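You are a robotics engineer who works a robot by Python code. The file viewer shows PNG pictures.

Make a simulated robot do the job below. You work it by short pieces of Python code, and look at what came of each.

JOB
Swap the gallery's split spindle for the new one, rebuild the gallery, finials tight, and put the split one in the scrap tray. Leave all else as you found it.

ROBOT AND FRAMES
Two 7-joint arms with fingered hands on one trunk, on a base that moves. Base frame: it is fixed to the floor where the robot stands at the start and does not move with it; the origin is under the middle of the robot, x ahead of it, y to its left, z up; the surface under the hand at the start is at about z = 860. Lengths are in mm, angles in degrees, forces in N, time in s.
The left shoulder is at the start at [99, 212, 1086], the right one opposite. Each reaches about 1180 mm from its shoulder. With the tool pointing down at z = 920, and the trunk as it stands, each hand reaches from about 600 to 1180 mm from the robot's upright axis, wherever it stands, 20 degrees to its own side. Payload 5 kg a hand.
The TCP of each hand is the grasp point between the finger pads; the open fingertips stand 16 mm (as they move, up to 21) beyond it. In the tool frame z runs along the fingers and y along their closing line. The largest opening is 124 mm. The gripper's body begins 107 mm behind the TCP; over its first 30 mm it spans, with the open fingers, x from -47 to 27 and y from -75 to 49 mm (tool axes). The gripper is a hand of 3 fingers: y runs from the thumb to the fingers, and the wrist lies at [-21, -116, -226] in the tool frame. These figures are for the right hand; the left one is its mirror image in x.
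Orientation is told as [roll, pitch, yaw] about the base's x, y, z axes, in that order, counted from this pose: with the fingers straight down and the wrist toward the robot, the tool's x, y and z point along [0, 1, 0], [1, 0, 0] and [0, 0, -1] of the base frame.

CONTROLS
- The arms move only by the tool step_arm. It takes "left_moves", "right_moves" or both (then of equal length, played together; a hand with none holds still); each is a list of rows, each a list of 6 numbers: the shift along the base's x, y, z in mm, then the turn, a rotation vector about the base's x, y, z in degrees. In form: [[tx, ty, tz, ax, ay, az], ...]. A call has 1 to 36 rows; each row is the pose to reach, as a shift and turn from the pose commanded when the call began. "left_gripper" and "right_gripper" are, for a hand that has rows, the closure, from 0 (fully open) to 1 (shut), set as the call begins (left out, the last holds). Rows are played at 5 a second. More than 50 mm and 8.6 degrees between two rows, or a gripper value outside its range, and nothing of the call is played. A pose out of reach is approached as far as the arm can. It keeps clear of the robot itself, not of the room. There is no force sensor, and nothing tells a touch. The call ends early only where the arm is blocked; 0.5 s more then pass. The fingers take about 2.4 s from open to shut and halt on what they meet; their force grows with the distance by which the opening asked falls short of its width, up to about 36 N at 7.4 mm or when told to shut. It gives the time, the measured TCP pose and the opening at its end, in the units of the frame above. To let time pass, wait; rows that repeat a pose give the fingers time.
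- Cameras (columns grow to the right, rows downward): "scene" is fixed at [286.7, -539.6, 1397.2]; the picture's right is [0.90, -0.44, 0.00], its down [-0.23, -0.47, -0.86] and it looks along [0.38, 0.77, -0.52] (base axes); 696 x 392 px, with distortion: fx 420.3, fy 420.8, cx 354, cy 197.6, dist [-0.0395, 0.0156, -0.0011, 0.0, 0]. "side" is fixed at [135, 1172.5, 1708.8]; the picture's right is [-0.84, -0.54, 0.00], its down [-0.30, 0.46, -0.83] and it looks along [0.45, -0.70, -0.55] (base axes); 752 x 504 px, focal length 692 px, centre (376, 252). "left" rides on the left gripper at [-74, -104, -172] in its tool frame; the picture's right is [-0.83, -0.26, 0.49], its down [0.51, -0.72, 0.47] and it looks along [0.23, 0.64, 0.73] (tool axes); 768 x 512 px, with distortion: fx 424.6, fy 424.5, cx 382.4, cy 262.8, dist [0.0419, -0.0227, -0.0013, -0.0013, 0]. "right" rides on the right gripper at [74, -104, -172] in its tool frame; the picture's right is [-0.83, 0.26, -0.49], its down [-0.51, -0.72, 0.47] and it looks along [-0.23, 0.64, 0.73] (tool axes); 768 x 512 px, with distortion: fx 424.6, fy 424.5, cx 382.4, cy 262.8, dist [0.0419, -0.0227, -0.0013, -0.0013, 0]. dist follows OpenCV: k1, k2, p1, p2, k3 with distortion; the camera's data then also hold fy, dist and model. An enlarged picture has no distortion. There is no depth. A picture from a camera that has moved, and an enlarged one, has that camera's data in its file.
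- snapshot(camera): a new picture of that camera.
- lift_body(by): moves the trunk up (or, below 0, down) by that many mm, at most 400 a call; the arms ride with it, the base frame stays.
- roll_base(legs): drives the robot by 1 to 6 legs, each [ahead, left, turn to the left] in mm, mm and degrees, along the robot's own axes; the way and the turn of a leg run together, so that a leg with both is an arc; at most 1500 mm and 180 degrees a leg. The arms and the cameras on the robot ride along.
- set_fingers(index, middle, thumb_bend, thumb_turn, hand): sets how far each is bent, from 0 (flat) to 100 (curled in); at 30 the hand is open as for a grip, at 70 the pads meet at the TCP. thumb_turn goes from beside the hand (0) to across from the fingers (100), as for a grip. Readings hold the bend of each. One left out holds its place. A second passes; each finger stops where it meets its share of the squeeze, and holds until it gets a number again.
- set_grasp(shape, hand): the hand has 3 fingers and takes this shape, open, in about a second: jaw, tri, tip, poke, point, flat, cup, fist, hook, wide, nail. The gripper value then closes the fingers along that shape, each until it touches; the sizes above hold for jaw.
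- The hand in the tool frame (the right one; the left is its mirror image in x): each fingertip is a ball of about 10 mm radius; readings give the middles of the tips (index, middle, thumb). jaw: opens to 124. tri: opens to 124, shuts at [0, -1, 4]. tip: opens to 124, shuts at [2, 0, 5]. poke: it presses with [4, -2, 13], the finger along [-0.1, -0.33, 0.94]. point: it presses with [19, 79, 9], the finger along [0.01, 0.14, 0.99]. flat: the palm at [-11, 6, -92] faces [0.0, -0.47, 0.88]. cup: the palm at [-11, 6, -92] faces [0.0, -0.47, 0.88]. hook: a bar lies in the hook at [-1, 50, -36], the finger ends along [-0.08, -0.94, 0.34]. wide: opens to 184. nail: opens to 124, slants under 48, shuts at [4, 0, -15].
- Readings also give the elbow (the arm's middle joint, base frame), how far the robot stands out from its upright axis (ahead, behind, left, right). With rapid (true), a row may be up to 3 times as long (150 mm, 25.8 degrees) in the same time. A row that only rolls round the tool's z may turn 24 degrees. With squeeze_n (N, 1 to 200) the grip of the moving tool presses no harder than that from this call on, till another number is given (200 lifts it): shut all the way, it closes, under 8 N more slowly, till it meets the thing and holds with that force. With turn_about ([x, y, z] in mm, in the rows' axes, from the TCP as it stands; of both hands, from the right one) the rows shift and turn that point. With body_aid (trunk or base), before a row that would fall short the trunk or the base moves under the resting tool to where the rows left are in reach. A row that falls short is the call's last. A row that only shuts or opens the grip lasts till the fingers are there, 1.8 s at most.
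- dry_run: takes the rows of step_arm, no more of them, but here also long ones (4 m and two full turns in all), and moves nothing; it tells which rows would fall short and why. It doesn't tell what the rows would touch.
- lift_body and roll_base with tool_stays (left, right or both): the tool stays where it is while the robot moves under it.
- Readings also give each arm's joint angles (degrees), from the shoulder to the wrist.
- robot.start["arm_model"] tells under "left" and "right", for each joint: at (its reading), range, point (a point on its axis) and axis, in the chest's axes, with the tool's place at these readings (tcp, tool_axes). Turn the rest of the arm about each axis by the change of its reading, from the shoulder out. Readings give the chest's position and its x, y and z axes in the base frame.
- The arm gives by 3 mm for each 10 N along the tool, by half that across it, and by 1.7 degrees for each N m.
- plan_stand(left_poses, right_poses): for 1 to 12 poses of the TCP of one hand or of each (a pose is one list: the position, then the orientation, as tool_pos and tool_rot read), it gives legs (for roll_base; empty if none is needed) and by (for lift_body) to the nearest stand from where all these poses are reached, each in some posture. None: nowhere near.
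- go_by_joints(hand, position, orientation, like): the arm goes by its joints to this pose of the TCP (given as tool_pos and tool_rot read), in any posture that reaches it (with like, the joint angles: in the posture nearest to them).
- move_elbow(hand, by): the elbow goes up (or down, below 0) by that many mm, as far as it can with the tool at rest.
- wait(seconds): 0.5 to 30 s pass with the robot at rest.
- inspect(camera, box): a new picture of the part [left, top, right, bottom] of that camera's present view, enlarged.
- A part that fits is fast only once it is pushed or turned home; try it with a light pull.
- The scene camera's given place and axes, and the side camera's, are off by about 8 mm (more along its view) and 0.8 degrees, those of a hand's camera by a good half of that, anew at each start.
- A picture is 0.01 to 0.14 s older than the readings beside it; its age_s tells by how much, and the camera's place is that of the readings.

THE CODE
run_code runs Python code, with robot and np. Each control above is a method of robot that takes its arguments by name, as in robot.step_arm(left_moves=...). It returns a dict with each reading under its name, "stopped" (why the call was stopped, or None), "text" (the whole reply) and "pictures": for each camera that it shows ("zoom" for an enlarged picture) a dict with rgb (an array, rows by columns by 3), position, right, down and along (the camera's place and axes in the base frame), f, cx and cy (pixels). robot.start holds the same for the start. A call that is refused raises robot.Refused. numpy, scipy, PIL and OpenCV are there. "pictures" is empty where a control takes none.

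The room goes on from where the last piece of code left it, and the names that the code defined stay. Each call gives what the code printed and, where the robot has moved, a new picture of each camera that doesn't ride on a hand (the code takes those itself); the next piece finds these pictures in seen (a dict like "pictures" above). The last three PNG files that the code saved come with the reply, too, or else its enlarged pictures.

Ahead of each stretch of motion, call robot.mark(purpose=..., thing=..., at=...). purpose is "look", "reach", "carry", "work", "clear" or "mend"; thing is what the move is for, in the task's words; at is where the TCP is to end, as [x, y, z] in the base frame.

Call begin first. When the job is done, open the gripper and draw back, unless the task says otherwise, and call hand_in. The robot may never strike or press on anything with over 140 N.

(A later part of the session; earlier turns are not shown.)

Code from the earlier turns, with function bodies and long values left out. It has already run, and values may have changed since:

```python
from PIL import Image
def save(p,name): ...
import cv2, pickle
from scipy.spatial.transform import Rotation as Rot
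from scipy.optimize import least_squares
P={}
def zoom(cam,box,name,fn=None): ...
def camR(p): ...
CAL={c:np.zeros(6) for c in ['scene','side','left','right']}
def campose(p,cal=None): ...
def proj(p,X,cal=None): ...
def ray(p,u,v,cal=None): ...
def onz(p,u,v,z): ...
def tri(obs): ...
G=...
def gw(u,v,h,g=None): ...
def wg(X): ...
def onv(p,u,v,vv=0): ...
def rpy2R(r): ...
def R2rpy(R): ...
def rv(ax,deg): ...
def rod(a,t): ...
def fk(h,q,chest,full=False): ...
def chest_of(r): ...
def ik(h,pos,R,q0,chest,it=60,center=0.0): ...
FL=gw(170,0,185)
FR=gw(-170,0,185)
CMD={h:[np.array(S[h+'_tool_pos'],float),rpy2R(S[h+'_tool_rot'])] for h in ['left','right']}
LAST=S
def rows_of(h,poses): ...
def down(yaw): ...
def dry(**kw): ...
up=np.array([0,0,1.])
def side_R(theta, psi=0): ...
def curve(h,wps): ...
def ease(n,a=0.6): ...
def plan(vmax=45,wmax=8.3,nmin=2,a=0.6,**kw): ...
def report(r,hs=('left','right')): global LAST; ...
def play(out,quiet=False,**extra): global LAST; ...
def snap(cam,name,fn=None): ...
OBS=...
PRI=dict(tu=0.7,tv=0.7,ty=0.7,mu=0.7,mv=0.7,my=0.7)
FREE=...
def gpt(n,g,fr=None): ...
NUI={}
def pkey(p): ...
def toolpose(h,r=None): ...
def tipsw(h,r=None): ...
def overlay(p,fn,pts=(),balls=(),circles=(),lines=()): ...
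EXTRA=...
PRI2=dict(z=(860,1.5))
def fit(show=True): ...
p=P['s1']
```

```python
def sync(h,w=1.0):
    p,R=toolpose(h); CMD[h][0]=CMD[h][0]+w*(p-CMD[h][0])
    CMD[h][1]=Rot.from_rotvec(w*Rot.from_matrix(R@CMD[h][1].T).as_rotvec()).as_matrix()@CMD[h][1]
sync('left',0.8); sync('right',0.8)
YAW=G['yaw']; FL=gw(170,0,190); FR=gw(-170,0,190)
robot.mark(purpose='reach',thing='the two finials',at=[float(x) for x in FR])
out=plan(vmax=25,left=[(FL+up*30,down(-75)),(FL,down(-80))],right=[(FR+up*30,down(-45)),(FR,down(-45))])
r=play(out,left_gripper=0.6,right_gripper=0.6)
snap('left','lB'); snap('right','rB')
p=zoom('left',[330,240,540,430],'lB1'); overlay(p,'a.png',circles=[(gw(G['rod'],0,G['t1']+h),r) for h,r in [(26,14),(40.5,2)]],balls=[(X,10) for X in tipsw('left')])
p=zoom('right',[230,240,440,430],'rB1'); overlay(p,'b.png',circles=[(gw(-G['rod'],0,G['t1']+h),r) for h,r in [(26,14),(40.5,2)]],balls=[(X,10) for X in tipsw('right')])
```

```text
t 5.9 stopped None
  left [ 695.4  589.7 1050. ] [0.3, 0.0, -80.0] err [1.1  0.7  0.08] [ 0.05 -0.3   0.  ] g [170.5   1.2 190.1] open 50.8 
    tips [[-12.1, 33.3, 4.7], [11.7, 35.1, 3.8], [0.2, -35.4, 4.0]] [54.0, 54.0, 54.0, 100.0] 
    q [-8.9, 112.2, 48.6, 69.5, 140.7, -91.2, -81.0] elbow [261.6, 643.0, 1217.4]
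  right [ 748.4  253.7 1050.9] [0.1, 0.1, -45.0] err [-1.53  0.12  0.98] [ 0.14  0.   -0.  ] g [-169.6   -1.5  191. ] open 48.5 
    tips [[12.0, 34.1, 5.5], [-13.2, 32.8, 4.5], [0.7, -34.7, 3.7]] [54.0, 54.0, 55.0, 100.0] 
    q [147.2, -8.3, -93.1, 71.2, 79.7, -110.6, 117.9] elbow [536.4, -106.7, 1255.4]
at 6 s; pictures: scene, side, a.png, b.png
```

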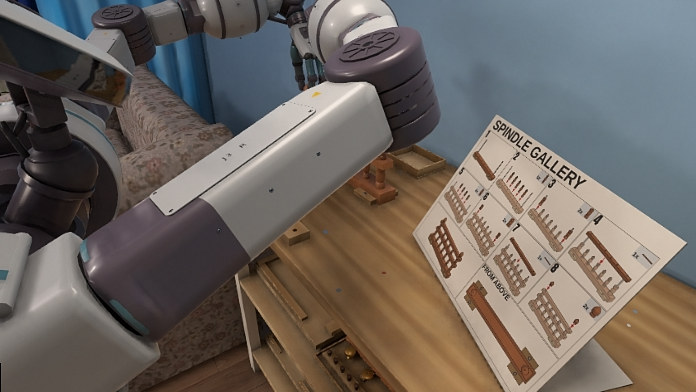

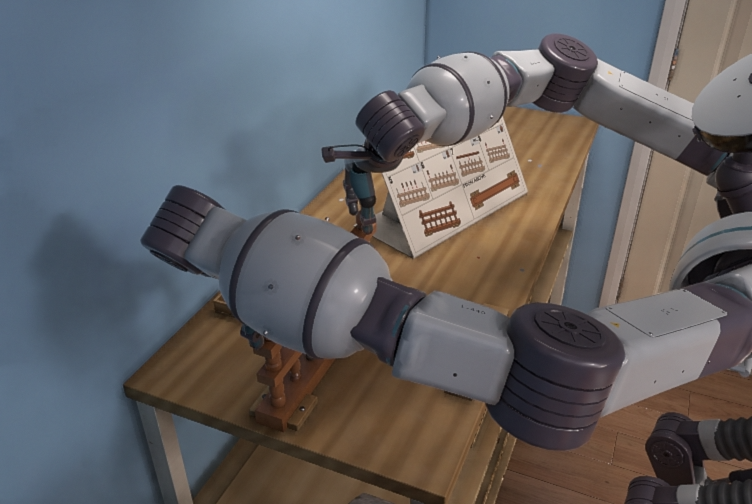

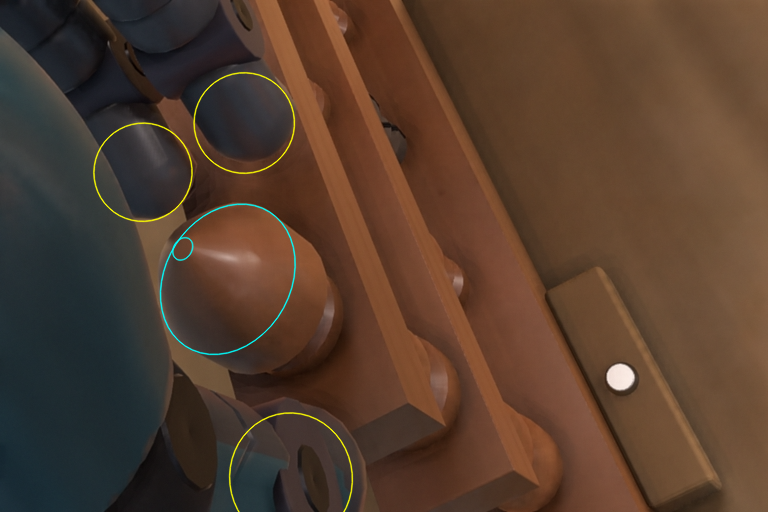

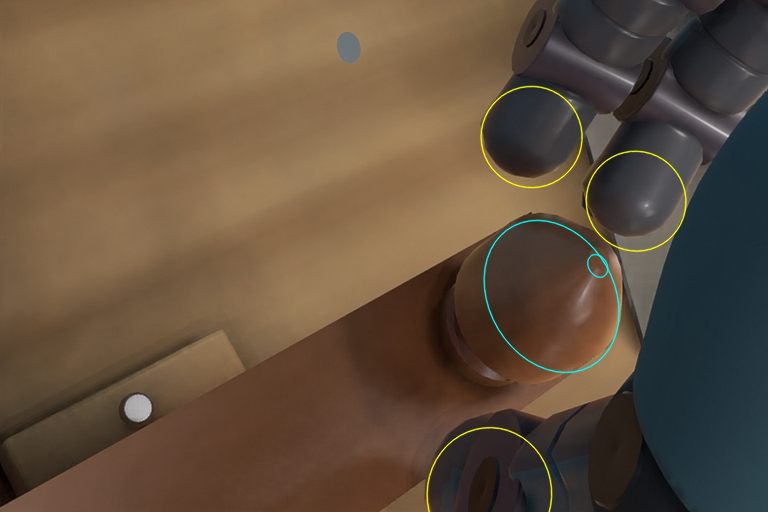

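```python
def rel(h,p,u,v,z,r=None):
    X=onz(p,u,v,z); t,R=toolpose(h,r); return X-t, (X-t)@R
print(rel('right',P['rB1'],601,259,G['z']+G['fin']),rel('left',P['lB1'],183,247,G['z']+G['fin']))
CMD['right'][0]-=np.array([0.8,-0.3,-0.5]); CMD['left'][0]+=np.array([0.5,0.3,0])
robot.mark(purpose='work',thing='unscrew the finials',at=[float(x) for x in FR])
r=play({'left':[(FL,down(-80))],'right':[(FR,down(-45))]},left_gripper=1.0,right_gripper=1.0)
zoom('left',[330,240,540,430],'lC1','a.png'); zoom('right',[230,240,440,430],'rC1','b.png')
```

```text
(array([ 2.33, -1.48, 14.8 ]), array([  0.63,   2.67, -14.8 ])) (array([-1.27, -0.9 , 15.7 ]), array([ -1.32,   0.67, -15.7 ]))
t 7.8 stopped None
  left [ 693.5  588.8 1050.8] [0.3, 0.0, -80.0] err [-0.8  -0.2   0.88] [ 0.05 -0.3   0.  ] g [169.9  -0.8 190.9] open 21.4 
    tips [[-12.2, 17.2, 4.0], [11.9, 19.6, 4.5], [-0.3, -21.0, 3.1]] [65.0, 64.0, 63.0, 100.0] 
    q [-8.7, 112.0, 48.5, 69.6, 140.6, -91.2, -80.9] elbow [259.9, 646.1, 1218.0]
  right [ 748.7  253.3 1051. ] [0.1, 0.1, -45.0] err [-1.23 -0.28  1.08] [ 0.14 -0.   -0.  ] g [-170.1   -1.3  191.1] open 18.6 
    tips [[12.2, 17.8, 4.4], [-11.4, 17.1, 5.4], [0.1, -21.0, 3.3]] [65.0, 66.0, 63.0, 100.0] 
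    q [147.2, -8.3, -93.1, 71.2, 79.7, -110.6, 117.8] elbow [536.4, -106.7, 1255.4]
at 8 s; pictures: scene, side, a.png, b.png
```

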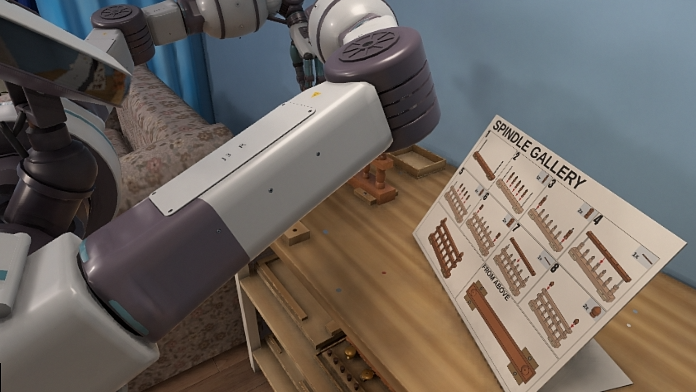

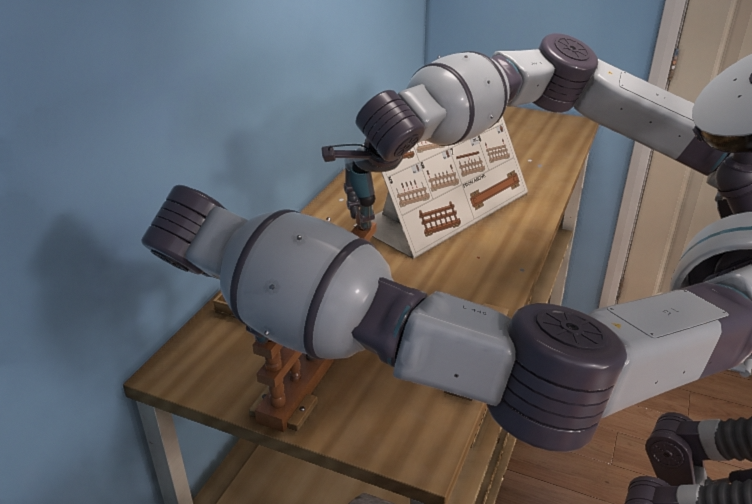

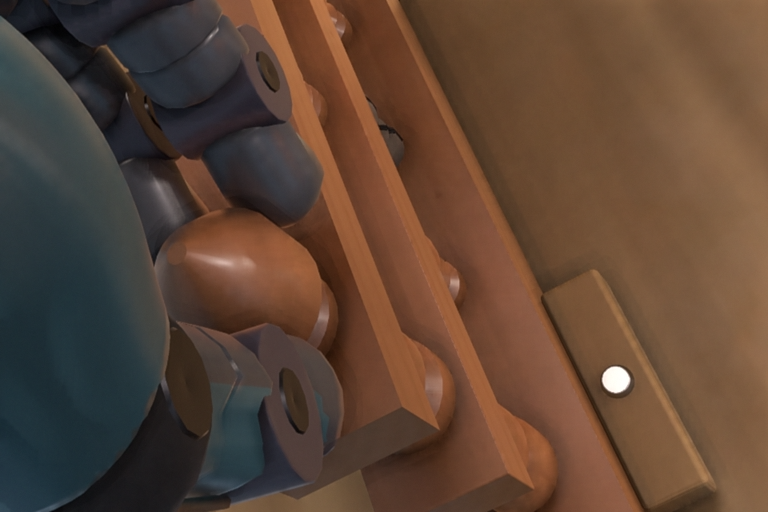

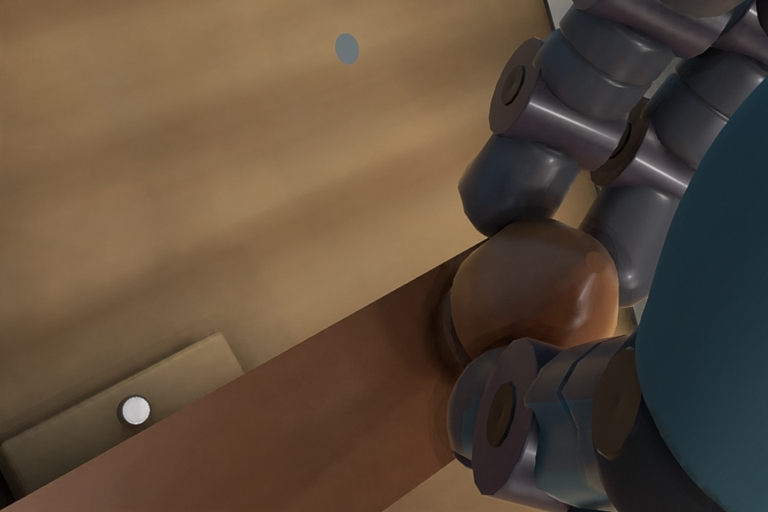

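```python
def stroke(spec,step=16,**extra):
    # spec: hand -> (p0,p1,yaw0,yaw1)
    n=int(np.ceil(max(abs(s[3]-s[2]) for s in spec.values())/step))+1
    out={h:[(s[0]+(s[1]-s[0])*t,down(s[2]+(s[3]-s[2])*t)) for t in ease(n,0.5)] for h,s in spec.items()}
    return out
out=stroke({'left':(FL,FL+up*0.5,-80,110),'right':(FR,FR+up*0.5,-45,135)})
r=play(out)
snap('left','lD'); snap('right','rD')
p=zoom('left',[330,240,540,430],'lD1'); overlay(p,'a.png',circles=[(gw(G['rod'],0,G['t1']+h),r) for h,r in [(0,10.5),(40.5,2)]])
p=zoom('right',[230,240,440,430],'rD1'); overlay(p,'b.png',circles=[(gw(-G['rod'],0,G['t1']+h),r) for h,r in [(0,10.5),(40.5,2)]])
p=zoom('side',[210,290,336,374],'dD1'); overlay(p,'c.png',circles=[(gw(G['rod'],0,G['t1']+h),r) for h,r in [(0,10.5),(40.5,2)]])
```

```text
t 10.9 stopped None
  left [ 696.6  587.  1051.6] [0.1, -0.2, 110.1] err [ 2.3  -2.    1.18] [0.15 0.16 0.1 ] g [167.7   1.9 191.7] open 17.8 
    tips [[-11.4, 17.2, 4.2], [12.7, 17.1, 3.8], [-3.6, -19.4, 2.2]] [66.0, 66.0, 63.0, 100.0] 
    q [4.6, 128.6, 27.0, 91.2, 93.1, -102.9, 126.9] elbow [290.1, 577.4, 1335.6]
  right [ 750.5  252.6 1051.4] [-0.8, -0.5, 135.0] err [ 0.57 -0.98  0.98] [ 0.92 -0.21 -0.  ] g [-171.1    0.4  191.5] open 15.6 
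    tips [[13.1, 16.9, 4.7], [-13.3, 16.0, 5.3], [0.2, -20.5, 3.0]] [65.0, 66.0, 63.0, 100.0] 
    q [133.4, -4.5, -74.3, 49.1, 122.8, -96.8, -73.7] elbow [567.1, -141.0, 1156.8]
at 11 s; pictures: scene, side, a.png, b.png, c.png
```

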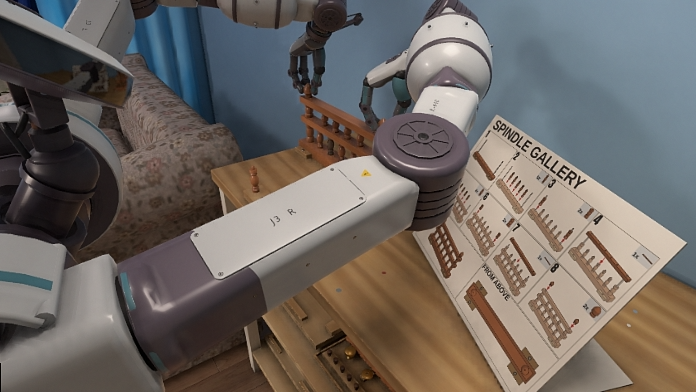

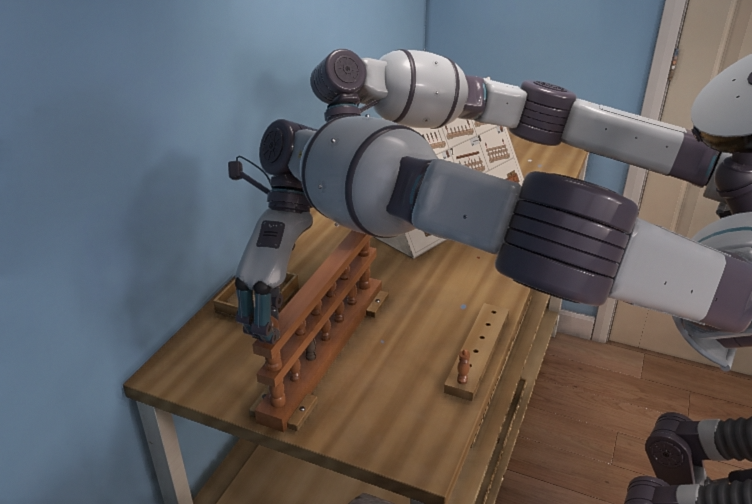

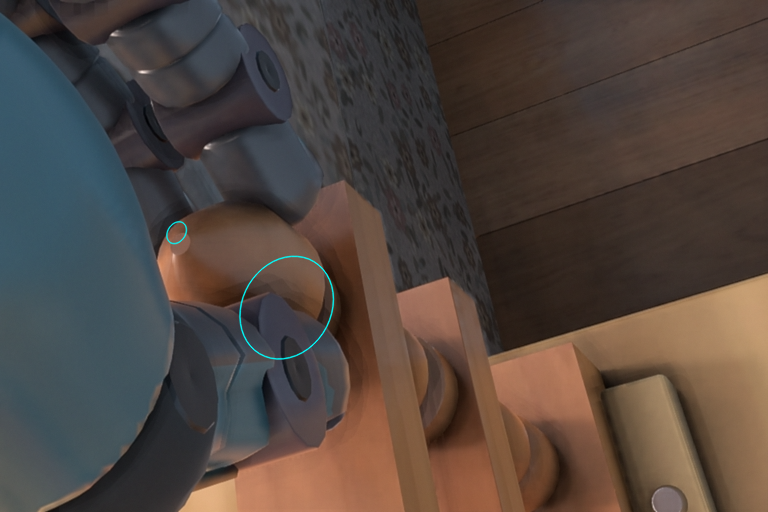

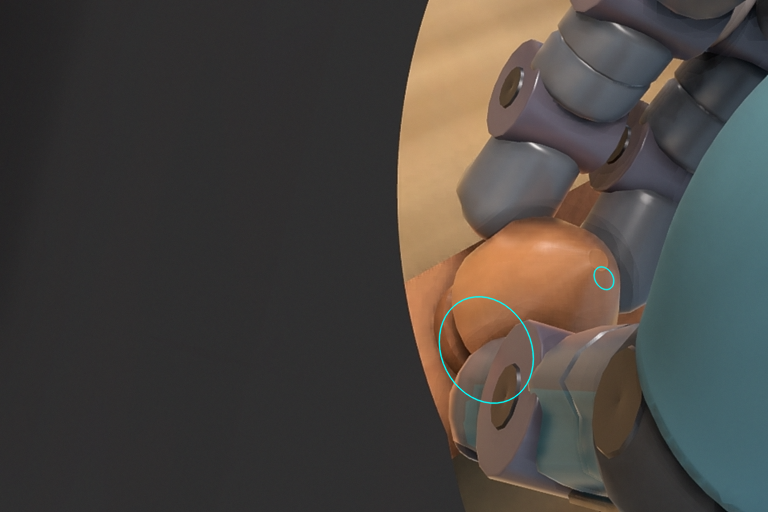

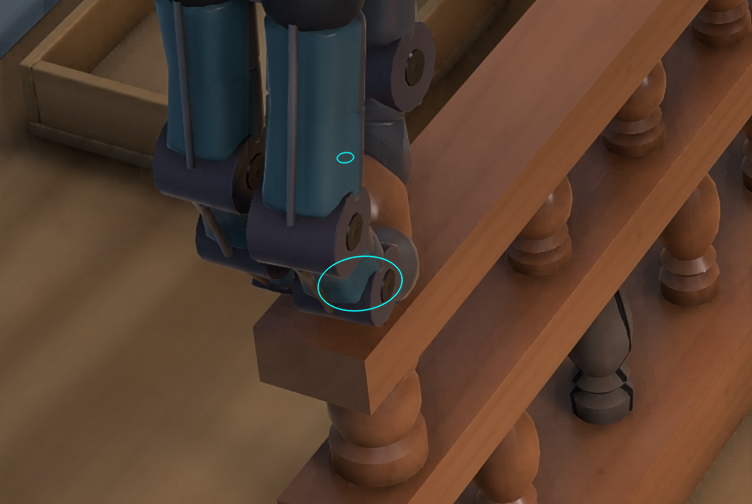

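```python
p=zoom('scene',[280,72,344,108],'sD1'); overlay(p,'a.png',circles=[(gw(G['rod'],0,G['t1']+h),r) for h,r in [(0,10.5)]])
p=zoom('right',[335,290,425,380],'rD2','b.png')
p=zoom('left',[360,285,450,375],'lD2','c.png')
```

```text
at 11 s; pictures: a.png, b.png, c.png
```

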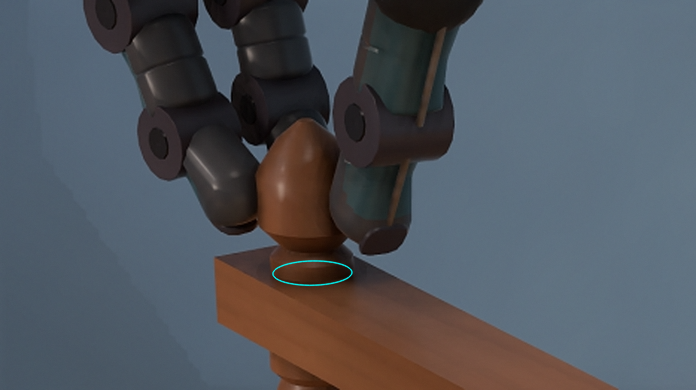

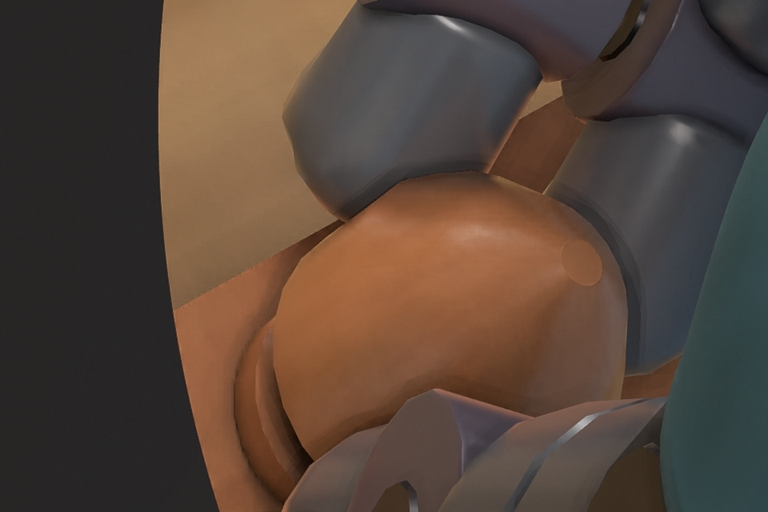

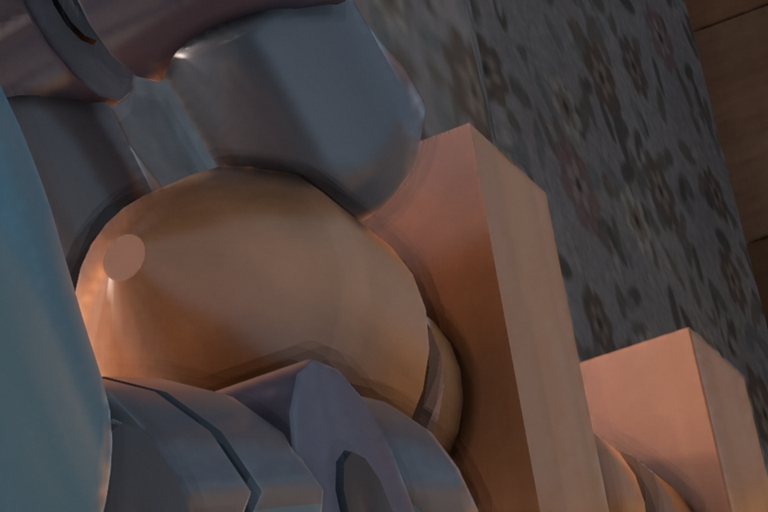

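```python
def hv(p,u,v,U=170):
    o,w=ray(p,u,v); A=gw(U,0,0); t=((A-o)[:2]@w[:2])/(w[:2]@w[:2]); X=o+t*w; return wg(X)
print(hv(P['s1'],108,49),hv(P['sD1'],304,118.5))
print(proj(P['sD1'],gpt('top L tf',G)),proj(P['sD1'],gpt('top L bf',G)),proj(P['sD1'],gpt('fin L',G)))
def crop(p,box,s,fn=None,gamma=0.7):
    im=Image.fromarray(np.asarray(p['rgb']).astype(np.uint8)).crop(box); im=im.resize((im.width*s,im.height*s),Image.BICUBIC)
    a=(255*(np.asarray(im)/255.)**gamma).astype(np.uint8)
    if fn: Image.fromarray(a).save(fn)
    return a
crop(P['s1'],(50,35,170,175),5,'a.png'); crop(P['sD1'],(205,100,395,330),3,'b.png')
```

```text
[170.19  -0.34 206.  ] [170.13  -0.24 206.49]
[[214.66 258.58]] [[218.21 321.71]] [[305.17 121.19]]
at 11 s; pictures: a.png, b.png
```

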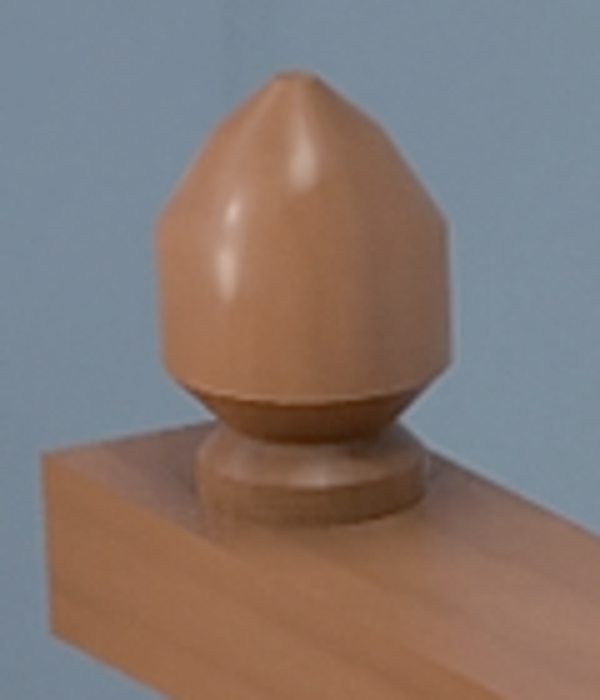

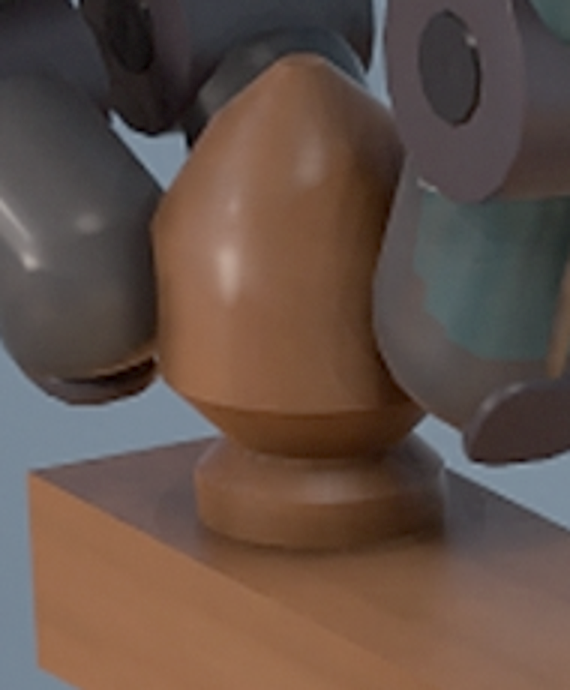

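```python
def restroke(spec,step_back=22,step=18,opening=0.62,**extra):
    # spec: hand -> (p_start,p_end,yaw_start,yaw_end): let go, swing back to the start, grip, turn
    back={h:(CMD[h][0].copy(),s[0],YW[h],s[2]) for h,s in spec.items()}
    o=stroke(back,step_back); o={h:[(CMD[h][0].copy(),CMD[h][1].copy())]+ps for h,ps in o.items()}
    r=play(o,quiet=True,**{h+'_gripper':opening for h in spec})
    if r['stopped']: return r
    o=stroke(spec,step); o={h:[(CMD[h][0].copy(),CMD[h][1].copy())]+ps for h,ps in o.items()}
    r=play(o,**{h+'_gripper':1.0 for h in spec},**extra)
    for h,s in spec.items(): YW[h]=s[3]
    return r
YW={'left':110,'right':135}
FL2=FL+np.array([-0.3,0.3,0]); 
robot.mark(purpose='work',thing='unscrew the finials',at=[float(x) for x in FR])
r=restroke({'left':(FL2,FL2+up*2.2,-80,115),'right':(FR,FR+up*2.2,-45,125)})
p=zoom('scene',[280,72,344,108],'sE1','a.png')
p=zoom('right',[230,240,440,430],'rE1','b.png')
p=zoom('left',[330,240,540,430],'lE1','c.png')
```

```text
Traceback (most recent call last):
  File "code24", line 15, in <module>
    r=restroke({'left':(FL2,FL2+up*2.2,-80,115),'right':(FR,FR+up*2.2,-45,125)})
  File "code24", line 6, in restroke
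    r=play(o,quiet=True,**{h+'_gripper':opening for h in spec})
  File "code13", line 30, in play
    r=robot.step_arm(**a,**extra)
Refused: row 6 steps farther than a row can; nothing moved
at 11 s; pictures: scene, side
```

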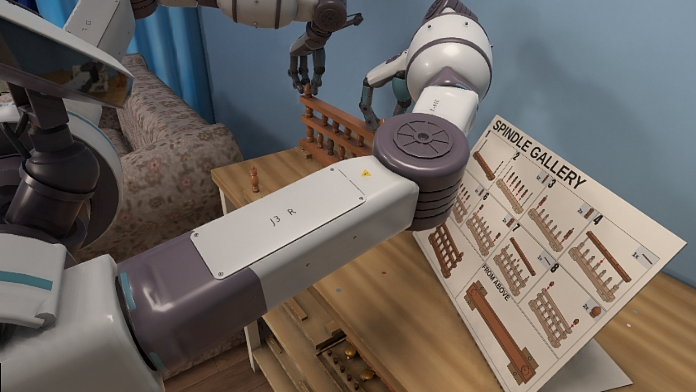

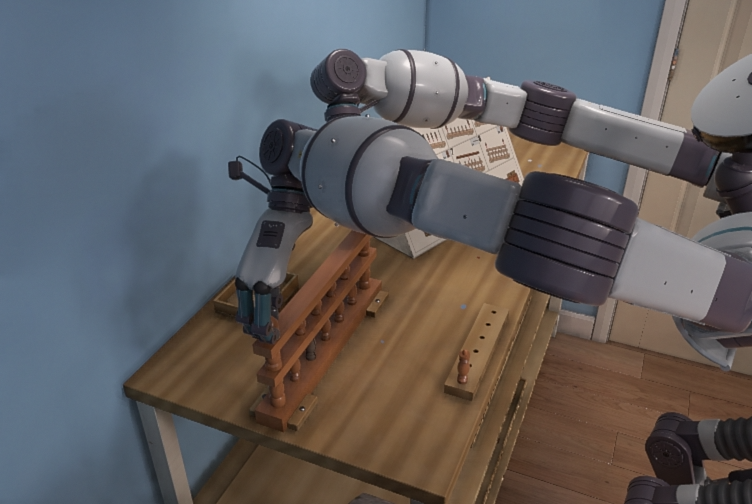

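```python
r=restroke({'left':(FL2,FL2+up*2.2,-80,115),'right':(FR,FR+up*2.2,-45,125)},step_back=18,step=16)
p=zoom('scene',[280,72,344,108],'sE1','a.png')
p=zoom('right',[230,240,440,430],'rE1','b.png')
p=zoom('left',[330,240,540,430],'lE1','c.png')
```

```text
t 19.8 stopped None
  left [ 697.3  588.4 1052. ] [0.0, 0.0, 115.2] err [ 3.3  -0.9  -0.12] [0.  0.  0.2] g [168.9   2.9 192.1] open 16.2 
    tips [[-14.1, 14.1, 3.5], [11.7, 17.7, 4.2], [-1.8, -19.7, 3.0]] [67.0, 65.0, 64.0, 100.0] 
    q [5.3, 130.8, 24.8, 89.1, 97.0, -103.5, 130.1] elbow [297.3, 564.3, 1339.4]
  right [ 752.2  251.6 1051.3] [-0.6, -0.6, 125.0] err [ 2.27 -1.98 -0.82] [ 0.84 -0.15 -0.  ] g [-172.3    1.9  191.4] open 16.2 
    tips [[13.3, 17.5, 3.4], [-13.5, 17.3, 5.1], [0.3, -19.2, 2.8]] [65.0, 66.0, 64.0, 100.0] 
    q [132.0, -1.7, -70.6, 55.2, 117.6, -92.1, -61.9] elbow [574.4, -165.3, 1135.2]
at 20 s; pictures: scene, side, a.png, b.png, c.png
```

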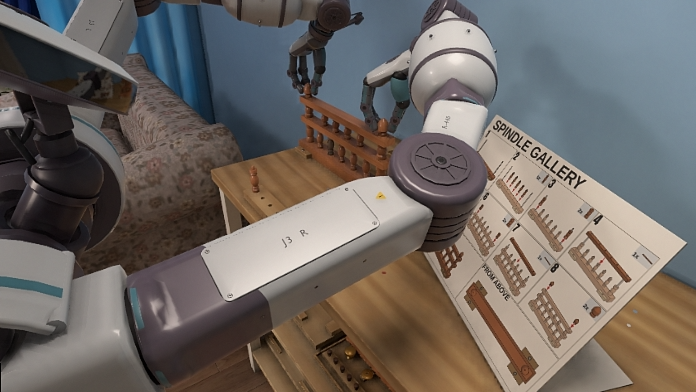

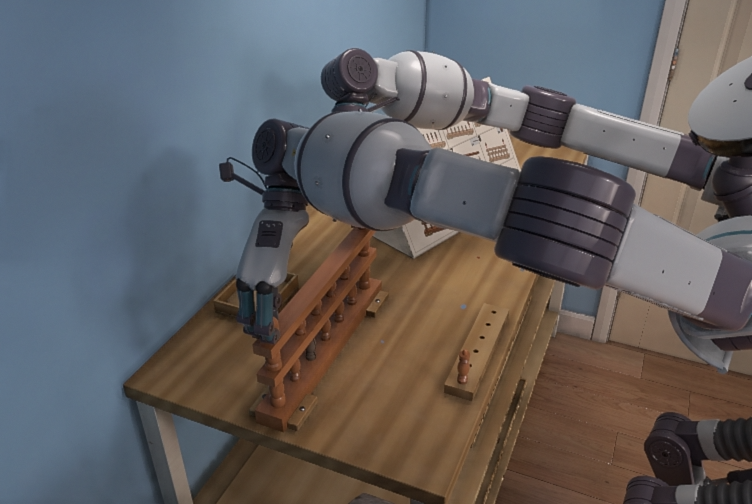

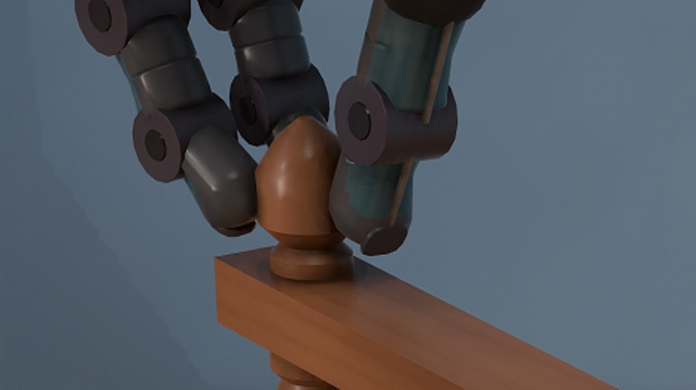

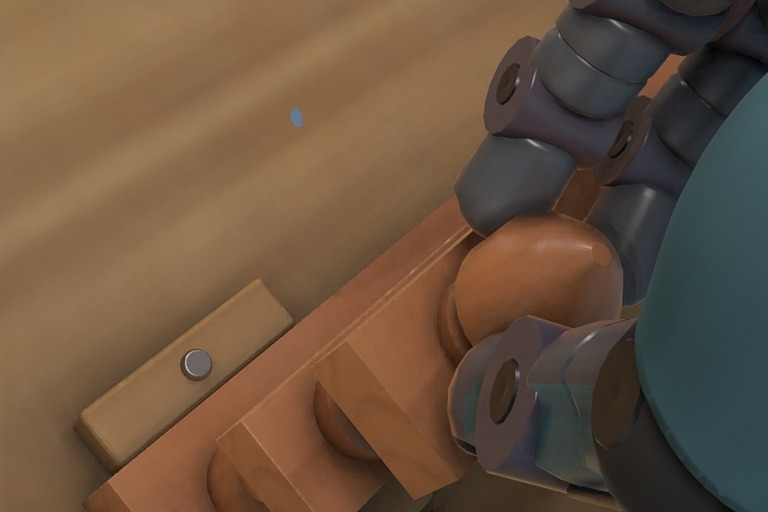

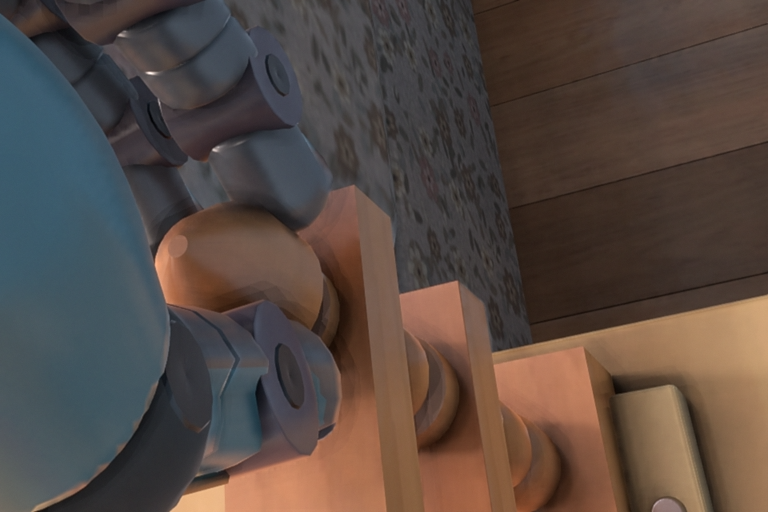

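```python
OBS+=[('lB1','top L tf',409,403),('lB1','top L bf',445,426),('lB1','mid L tf',515,468),('lB1','mid L bf',537,485),('lB1','scrL',620,377),('lB1','fin L',183,247),
('rB1','fin R',601,259),('rB1','scrRb',138,407),('rB1','spot2',348,47),
('lD1','top L tb',345,181),('lD1','top L bb',381,211),('lD1','mid L tb',449,278),('lD1','mid L bb',474,298),('lD1','base L tb',572,343),('lD1','scrLb',669,499),
('lE1','top L tb',355,185),('lE1','top L bb',391,217),('lE1','mid L tb',458,281),('lE1','mid L bb',484,303),('lE1','base L tb',584,347),
('rE1','top R tf',346,341),('rE1','top R bf',313,368),('rE1','top R bb',417,500),('rE1','mid R tf',241,422),('rE1','mid R bf',218,440),('rE1','scrR',197,363),('rE1','spot1',296,118),('rE1','base R tf',106,482)]
import inspect as _i
NS=[0.8,0.1]
def fit(show=True):
    keys=list(G); cams=list(CAL); fk_=list(FREE)
    pk=sorted({pkey(P[o[0]]) for o in OBS if P[o[0]]['cam'] in('left','right')})
    for k in pk: NUI.setdefault(k,np.zeros(6))
    def un(x):
        i=len(keys); g=dict(zip(keys,x[:i])); cal={}; fr={}; nu={}
        for c in cams: cal[c]=x[i:i+6]; i+=6
        for k in fk_: n=len(FREE[k]); fr[k]=x[i:i+n]; i+=n
        for k in pk: nu[k]=x[i:i+6]; i+=6
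        return g,cal,fr,nu
    groups={}
    for j,o in enumerate(OBS): groups.setdefault(o[0],[]).append(j)
    def res(x):
        g,cal,fr,nu=un(x); r=np.zeros((len(OBS),2))
        for n,js in groups.items():
            p=P[n]; c={p['cam']:cal[p['cam']]+nu.get(pkey(p),0)}
            r[js]=(proj(p,np.array([gpt(OBS[j][1],g,fr) for j in js]),c)-np.array([OBS[j][2:] for j in js]))/1.2
        r=list(r.ravel())
        for n,X,u,v,s in EXTRA: r+=list((proj(P[n],X,cal)[0]-[u,v])/s)
        for c in cams:
            s=(5,0.5) if c in('scene','side') else (2.7,0.28)
            r+=list(cal[c][:3]/s[0])+list(cal[c][3:]/s[1])
        for k in pk: r+=list(nu[k][:3]/NS[0])+list(nu[k][3:]/NS[1])
        for k,s in PRI.items(): r.append(g[k]/s)
        for k,(m,s) in PRI2.items(): r.append((g[k]-m)/s)
        return np.array(r)
    x0=np.r_[[G[k] for k in keys],np.concatenate([CAL[c] for c in cams]),np.concatenate([FREE[k] for k in fk_]),np.concatenate([NUI[k] for k in pk])]
    s=least_squares(res,x0,loss='soft_l1',f_scale=1.5); g,cal,fr,nu=un(s.x)
    sd=np.sqrt(np.diag(np.linalg.pinv(s.jac.T@s.jac)))
    G.update({k:float(v) for k,v in g.items()}); CAL.update(cal); FREE.update(fr); NUI.update(nu)
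    print(' '.join(f"{k}={G[k]:.2f}({sd[i]:.1f})" for i,k in enumerate(keys))); print(CAL); print(FREE)
    if show:
        done=set()
        for n in groups:
            k=pkey(P[n])
            if k in NUI and k not in done: done.add(k); R=camR(P[n]); print(n,'true-read (world)',R@NUI[k][:3],R@NUI[k][3:])
    rr=res(s.x); r=rr[:2*len(OBS)].reshape(-1,2)*1.2; print('rms',np.sqrt((r**2).mean()),'extra',rr[2*len(OBS):2*len(OBS)+2*len(EXTRA)])
    for o,e in zip(OBS,r):
        if np.abs(e).max()>2.5: print(o,e)
fit()
print(gw(170,0,190),gw(-170,0,190),FL,FR)
p=zoom('scene',[352,108,416,144],'sE2'); overlay(p,'a.png',circles=[(gw(-G['rod'],0,G['t1']+h),r) for h,r in [(0,10.5),(40.5,2)]])
print(hv(P['sE1'],304,116))
```

```text
x=722.30(0.4) y=420.74(0.4) z=860.04(1.0) yaw=9.28(0.1) Lb=199.52(0.3) Wb=24.75(0.1) Hb=28.71(0.3) Lr=194.53(0.3) Wr=15.76(0.1) m0=89.99(0.3) m1=106.95(0.3) t0=147.91(0.4) t1=165.23(0.4) rod=169.45(0.3) fin=205.54(0.5) su=154.80(0.3) sv=35.16(0.2) sz=14.88(0.3) s1x=649.08(0.5) s1y=345.97(0.5) s2x=889.16(0.8) s2y=150.20(0.9) ru=-2.10(0.6) rv=-255.59(0.6) rh=19.94(0.4) rp=39.94(0.2) rs=0.02(0.1) tu=0.02(0.1) tv=-0.08(0.1) ty=-0.05(0.1) mu=-0.02(0.1) mv=-0.10(0.1) my=-0.05(0.1)
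{'scene': array([-2.76, -8.11, 10.58,  0.25,  0.37, -0.57]), 'side': array([ 5.36,  1.49,  1.63, -0.2 ,  0.11,  0.38]), 'left': array([-2.19,  4.  ,  2.96,  0.  , -0.02,  0.16]), 'right': array([-4.37,  1.43,  3.26,  0.19,  0.24,  0.34])}
{'T big': array([569.57, 172.9 ]), 'T s3': array([864.37, 342.43]), 'F foot': array([920.25,  40.91, 864.36]), 'F newtip': array([470.33, 377.56, 948.87])}
l1 true-read (world) [ 0.18 -0.11  0.88] [-0.01 -0.02  0.02]
r1 true-read (world) [ 0.22 -0.54  0.07] [-0.04 -0.02  0.01]
lA1 true-read (world) [-0.46  0.01 -0.17] [ 0.02  0.07 -0.06]
rA1 true-read (world) [0.13 0.01 0.29] [ 0.05 -0.04 -0.  ]
lB1 true-read (world) [ 0.35 -0.04  0.02] [ 0.04 -0.01  0.01]
rB1 true-read (world) [-0.29  0.16 -0.54] [-0.01  0.03 -0.05]
lD1 true-read (world) [-0.43  0.29  0.13] [ 0.05  0.05 -0.01]
lE1 true-read (world) [-0.24  0.48 -0.25] [ 0.06  0.07 -0.  ]
rE1 true-read (world) [ 0.68 -0.5  -0.48] [ 0.01 -0.02 -0.03]
rms 0.7953958394716493 extra [ 0.82  1.36  0.17  1.75 -0.12 -0.89 -0.56 -1.23]
('l1', 'base L bf', 268, 505) [2.63 1.93]
('r1', 'base R tf', 318, 436) [-1.11  2.74]
('l1', 'fin L', 62, 56) [-2.67 -0.87]
('rE1', 'top R tf', 346, 341) [2.54 0.35]
[ 694.89  588.51 1050.04] [ 749.7   252.96 1050.04] [ 694.3   589.   1049.92] [ 749.93  253.58 1049.92]
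[170.1   -0.18 206.82]
at 20 s; pictures: a.png
```

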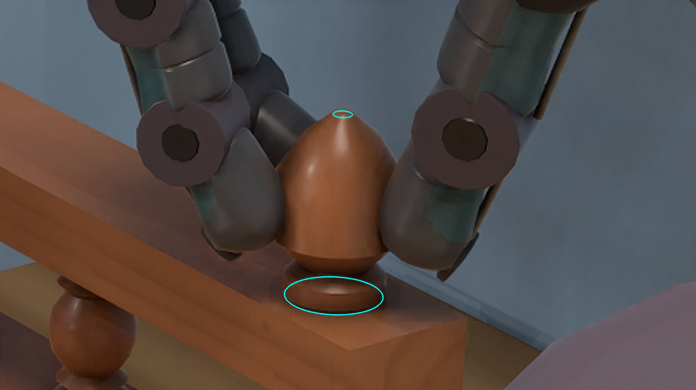

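```python
FL=gw(169.5,0,190); FR=gw(-169.5,0,190)
CMD['left'][0]+=np.array([1.0,-0.3,0])
r=restroke({'left':(FL+up*0.7,FL+up*3.5,-80,115),'right':(FR+up*0.7,FR+up*3.5,-45,125)},step_back=18,step=16)
p=zoom('scene',[280,72,344,108],'sF1','a.png')
p=zoom('scene',[352,108,416,144],'sF2','b.png')
p=zoom('left',[330,240,540,430],'lF1','c.png'); zoom('right',[230,240,440,430],'rF1')
def shift(a,b,box,m=25):
    A=cv2.cvtColor(np.asarray(P[a]['rgb']).astype(np.uint8),cv2.COLOR_RGB2LAB).astype(np.float32); B=cv2.cvtColor(np.asarray(P[b]['rgb']).astype(np.uint8),cv2.COLOR_RGB2LAB).astype(np.float32)
    l,t,r_,b_=box; s=cv2.matchTemplate(B[max(t-m,0):b_+m,max(l-m,0):r_+m],A[t:b_,l:r_],cv2.TM_CCOEFF_NORMED)
    _,v,_,(x,y)=cv2.minMaxLoc(s)
    def sub(a,b,c): return 0.5*(a-c)/(a-2*b+c)
    dx=sub(*s[y,x-1:x+2]) if 0<x<s.shape[1]-1 else 0; dy=sub(*s[y-1:y+2,x]) if 0<y<s.shape[0]-1 else 0
    return round(float(x+dx-min(m,l)),1),round(float(y+dy-min(m,t)),1),round(v,2)
print('L fin',shift('sD1','sE1',(265,225,345,275)),shift('sD1','sF1',(265,225,345,275)),'rail',shift('sD1','sF1',(200,245,250,335)))
print('R fin',shift('sE2','sF2',(295,240,375,305)),'rail',shift('sE2','sF2',(420,300,480,370)))
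```

```text
t 29.3 stopped None
  left [ 698.   589.7 1051.8] [0.1, 0.0, 115.0] err [ 3.02  1.68 -1.74] [-0.04  0.09  0.  ] g [170.7   3.3 191.8] open 12.7 
    tips [[-12.8, 14.0, 5.3], [14.0, 16.8, 4.8], [-1.3, -20.1, 3.2]] [67.0, 65.0, 63.0, 100.0] 
    q [6.1, 132.0, 22.9, 88.9, 98.2, -102.2, 129.6] elbow [294.1, 557.2, 1351.1]
  right [ 752.   253.3 1053.3] [-0.4, -0.6, 125.2] err [ 2.38 -0.15 -0.24] [0.72 0.02 0.2 ] g [-170.     2.3  193.3] open 14.5 
    tips [[13.5, 15.3, 5.3], [-14.6, 12.7, 4.2], [1.5, -21.3, 2.9]] [66.0, 68.0, 63.0, 100.0] 
    q [132.1, -1.9, -70.6, 55.0, 117.8, -92.3, -62.1] elbow [574.4, -164.1, 1138.3]
L fin (-0.1, -2.1, 0.97) (0.3, -5.0, 0.95) rail (0.0, -0.0, 1.0)
R fin (-0.1, -2.5, 0.99) rail (-0.0, -0.0, 0.99)
at 29 s; pictures: scene, side, a.png, b.png, c.png
```

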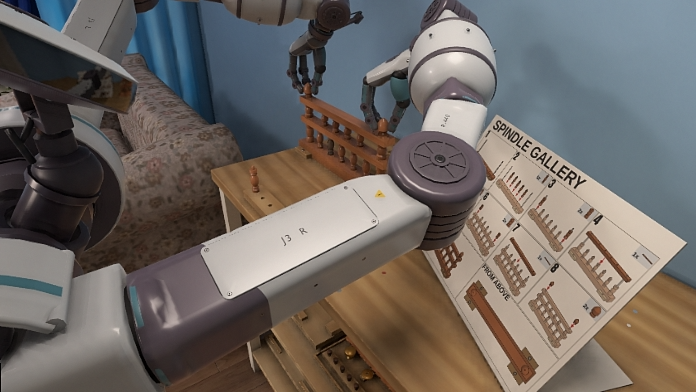

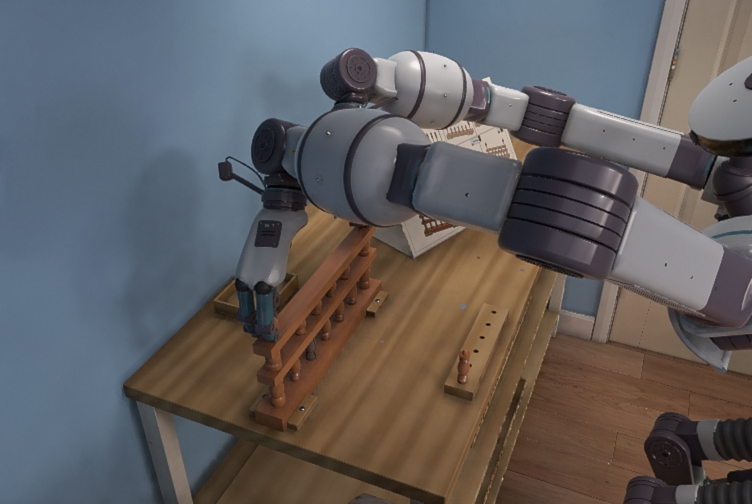

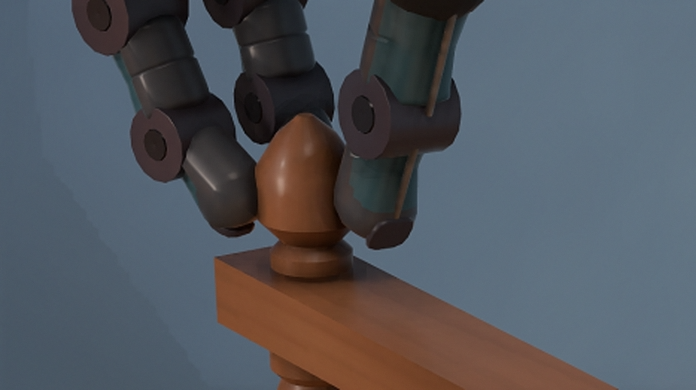

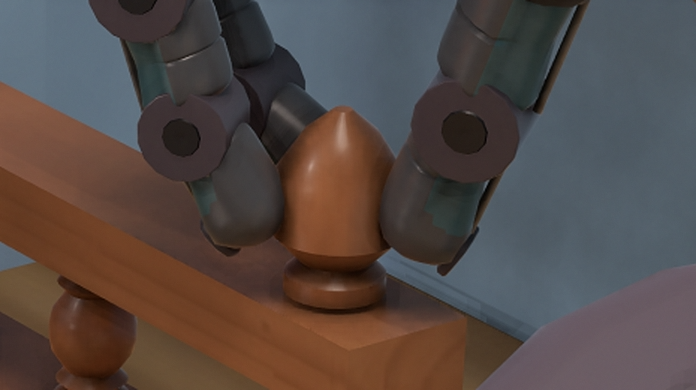

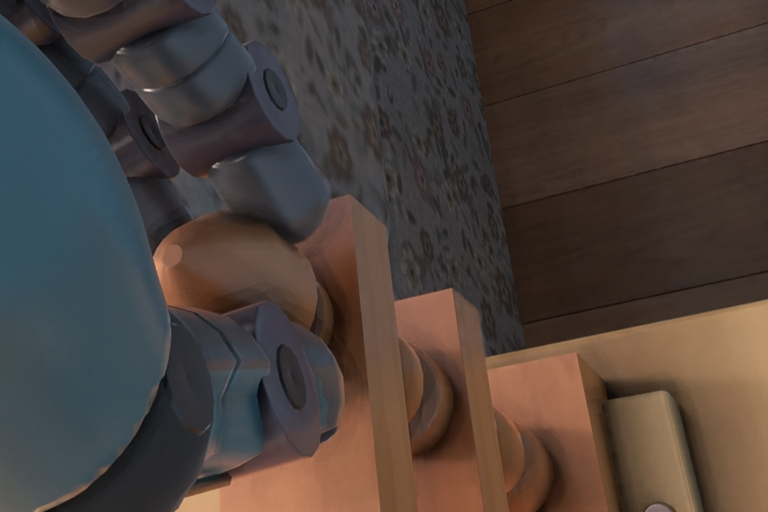

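```python
zf=G['z']+G['fin']
print(onz(P['lA1'],133,118,zf),onz(P['lB1'],183,247,zf),onz(P['lD1'],180,243,zf+0.65),onz(P['lE1'],177,246,zf+1.3),onz(P['lF1'],171,254,zf+2))
print(onz(P['rA1'],608,118,zf),onz(P['rB1'],601,259,zf),onz(P['rD1'],598,258,zf+0.65),onz(P['rE1'],601,254,zf+1.3))
r=restroke({'left':(FL+up*1.3,FL+up*4.2,-80,115),'right':(FR+up*1.3,FR+up*4.2,-45,125)},step_back=18,step=16,squeeze_n=18)
p=zoom('scene',[280,72,344,108],'sG1','a.png')
p=zoom('scene',[352,108,416,144],'sG2','b.png')
p=zoom('left',[330,240,540,430],'lG1','c.png'); zoom('right',[230,240,440,430],'rG1')
print('L fin',shift('sD1','sG1',(265,225,345,275)),'rail',shift('sD1','sG1',(200,245,250,335)))
print('R fin',shift('sE2','sG2',(295,240,375,305)),'rail',shift('sE2','sG2',(420,300,480,370)))
```

```text
[ 695.88  588.16 1065.58] [ 694.66  587.72 1065.58] [ 694.99  587.47 1066.23] [ 694.55  587.22 1066.88] [ 695.36  587.68 1067.58]
[ 749.31  253.53 1065.58] [ 750.17  252.87 1065.58] [ 747.14  253.1  1066.23] [ 748.56  253.13 1066.88]
t 38.8 stopped None
  left [ 697.1  590.1 1052.6] [0.1, 0.1, 114.9] err [ 2.12  2.08 -1.64] [-0.13  0.05 -0.1 ] g [171.2   2.4 192.6] open 13.5 
    tips [[-13.9, 12.4, 5.6], [12.9, 16.9, 5.6], [-2.0, -22.0, 3.4]] [66.0, 65.0, 63.0, 100.0] 
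    q [7.5, 133.2, 21.1, 88.8, 99.5, -101.2, 128.8] elbow [294.5, 551.2, 1352.1]
  right [ 750.9  255.1 1054.1] [-0.1, -0.5, 125.1] err [ 1.28  1.65 -0.14] [0.47 0.21 0.1 ] g [-168.1    1.5  194.1] open 18.6 
    tips [[13.1, 17.5, 5.1], [-12.5, 15.0, 4.6], [0.0, -21.9, 3.3]] [65.0, 66.0, 62.0, 100.0] 
    q [133.0, -2.0, -71.0, 54.5, 118.5, -92.5, -61.9] elbow [572.1, -161.5, 1136.9]
L fin (0.4, -7.4, 0.94) rail (-0.0, -0.0, 1.0)
R fin (0.5, -5.0, 0.97) rail (-0.0, -0.2, 0.98)
at 39 s; pictures: scene, side, a.png, b.png, c.png
```

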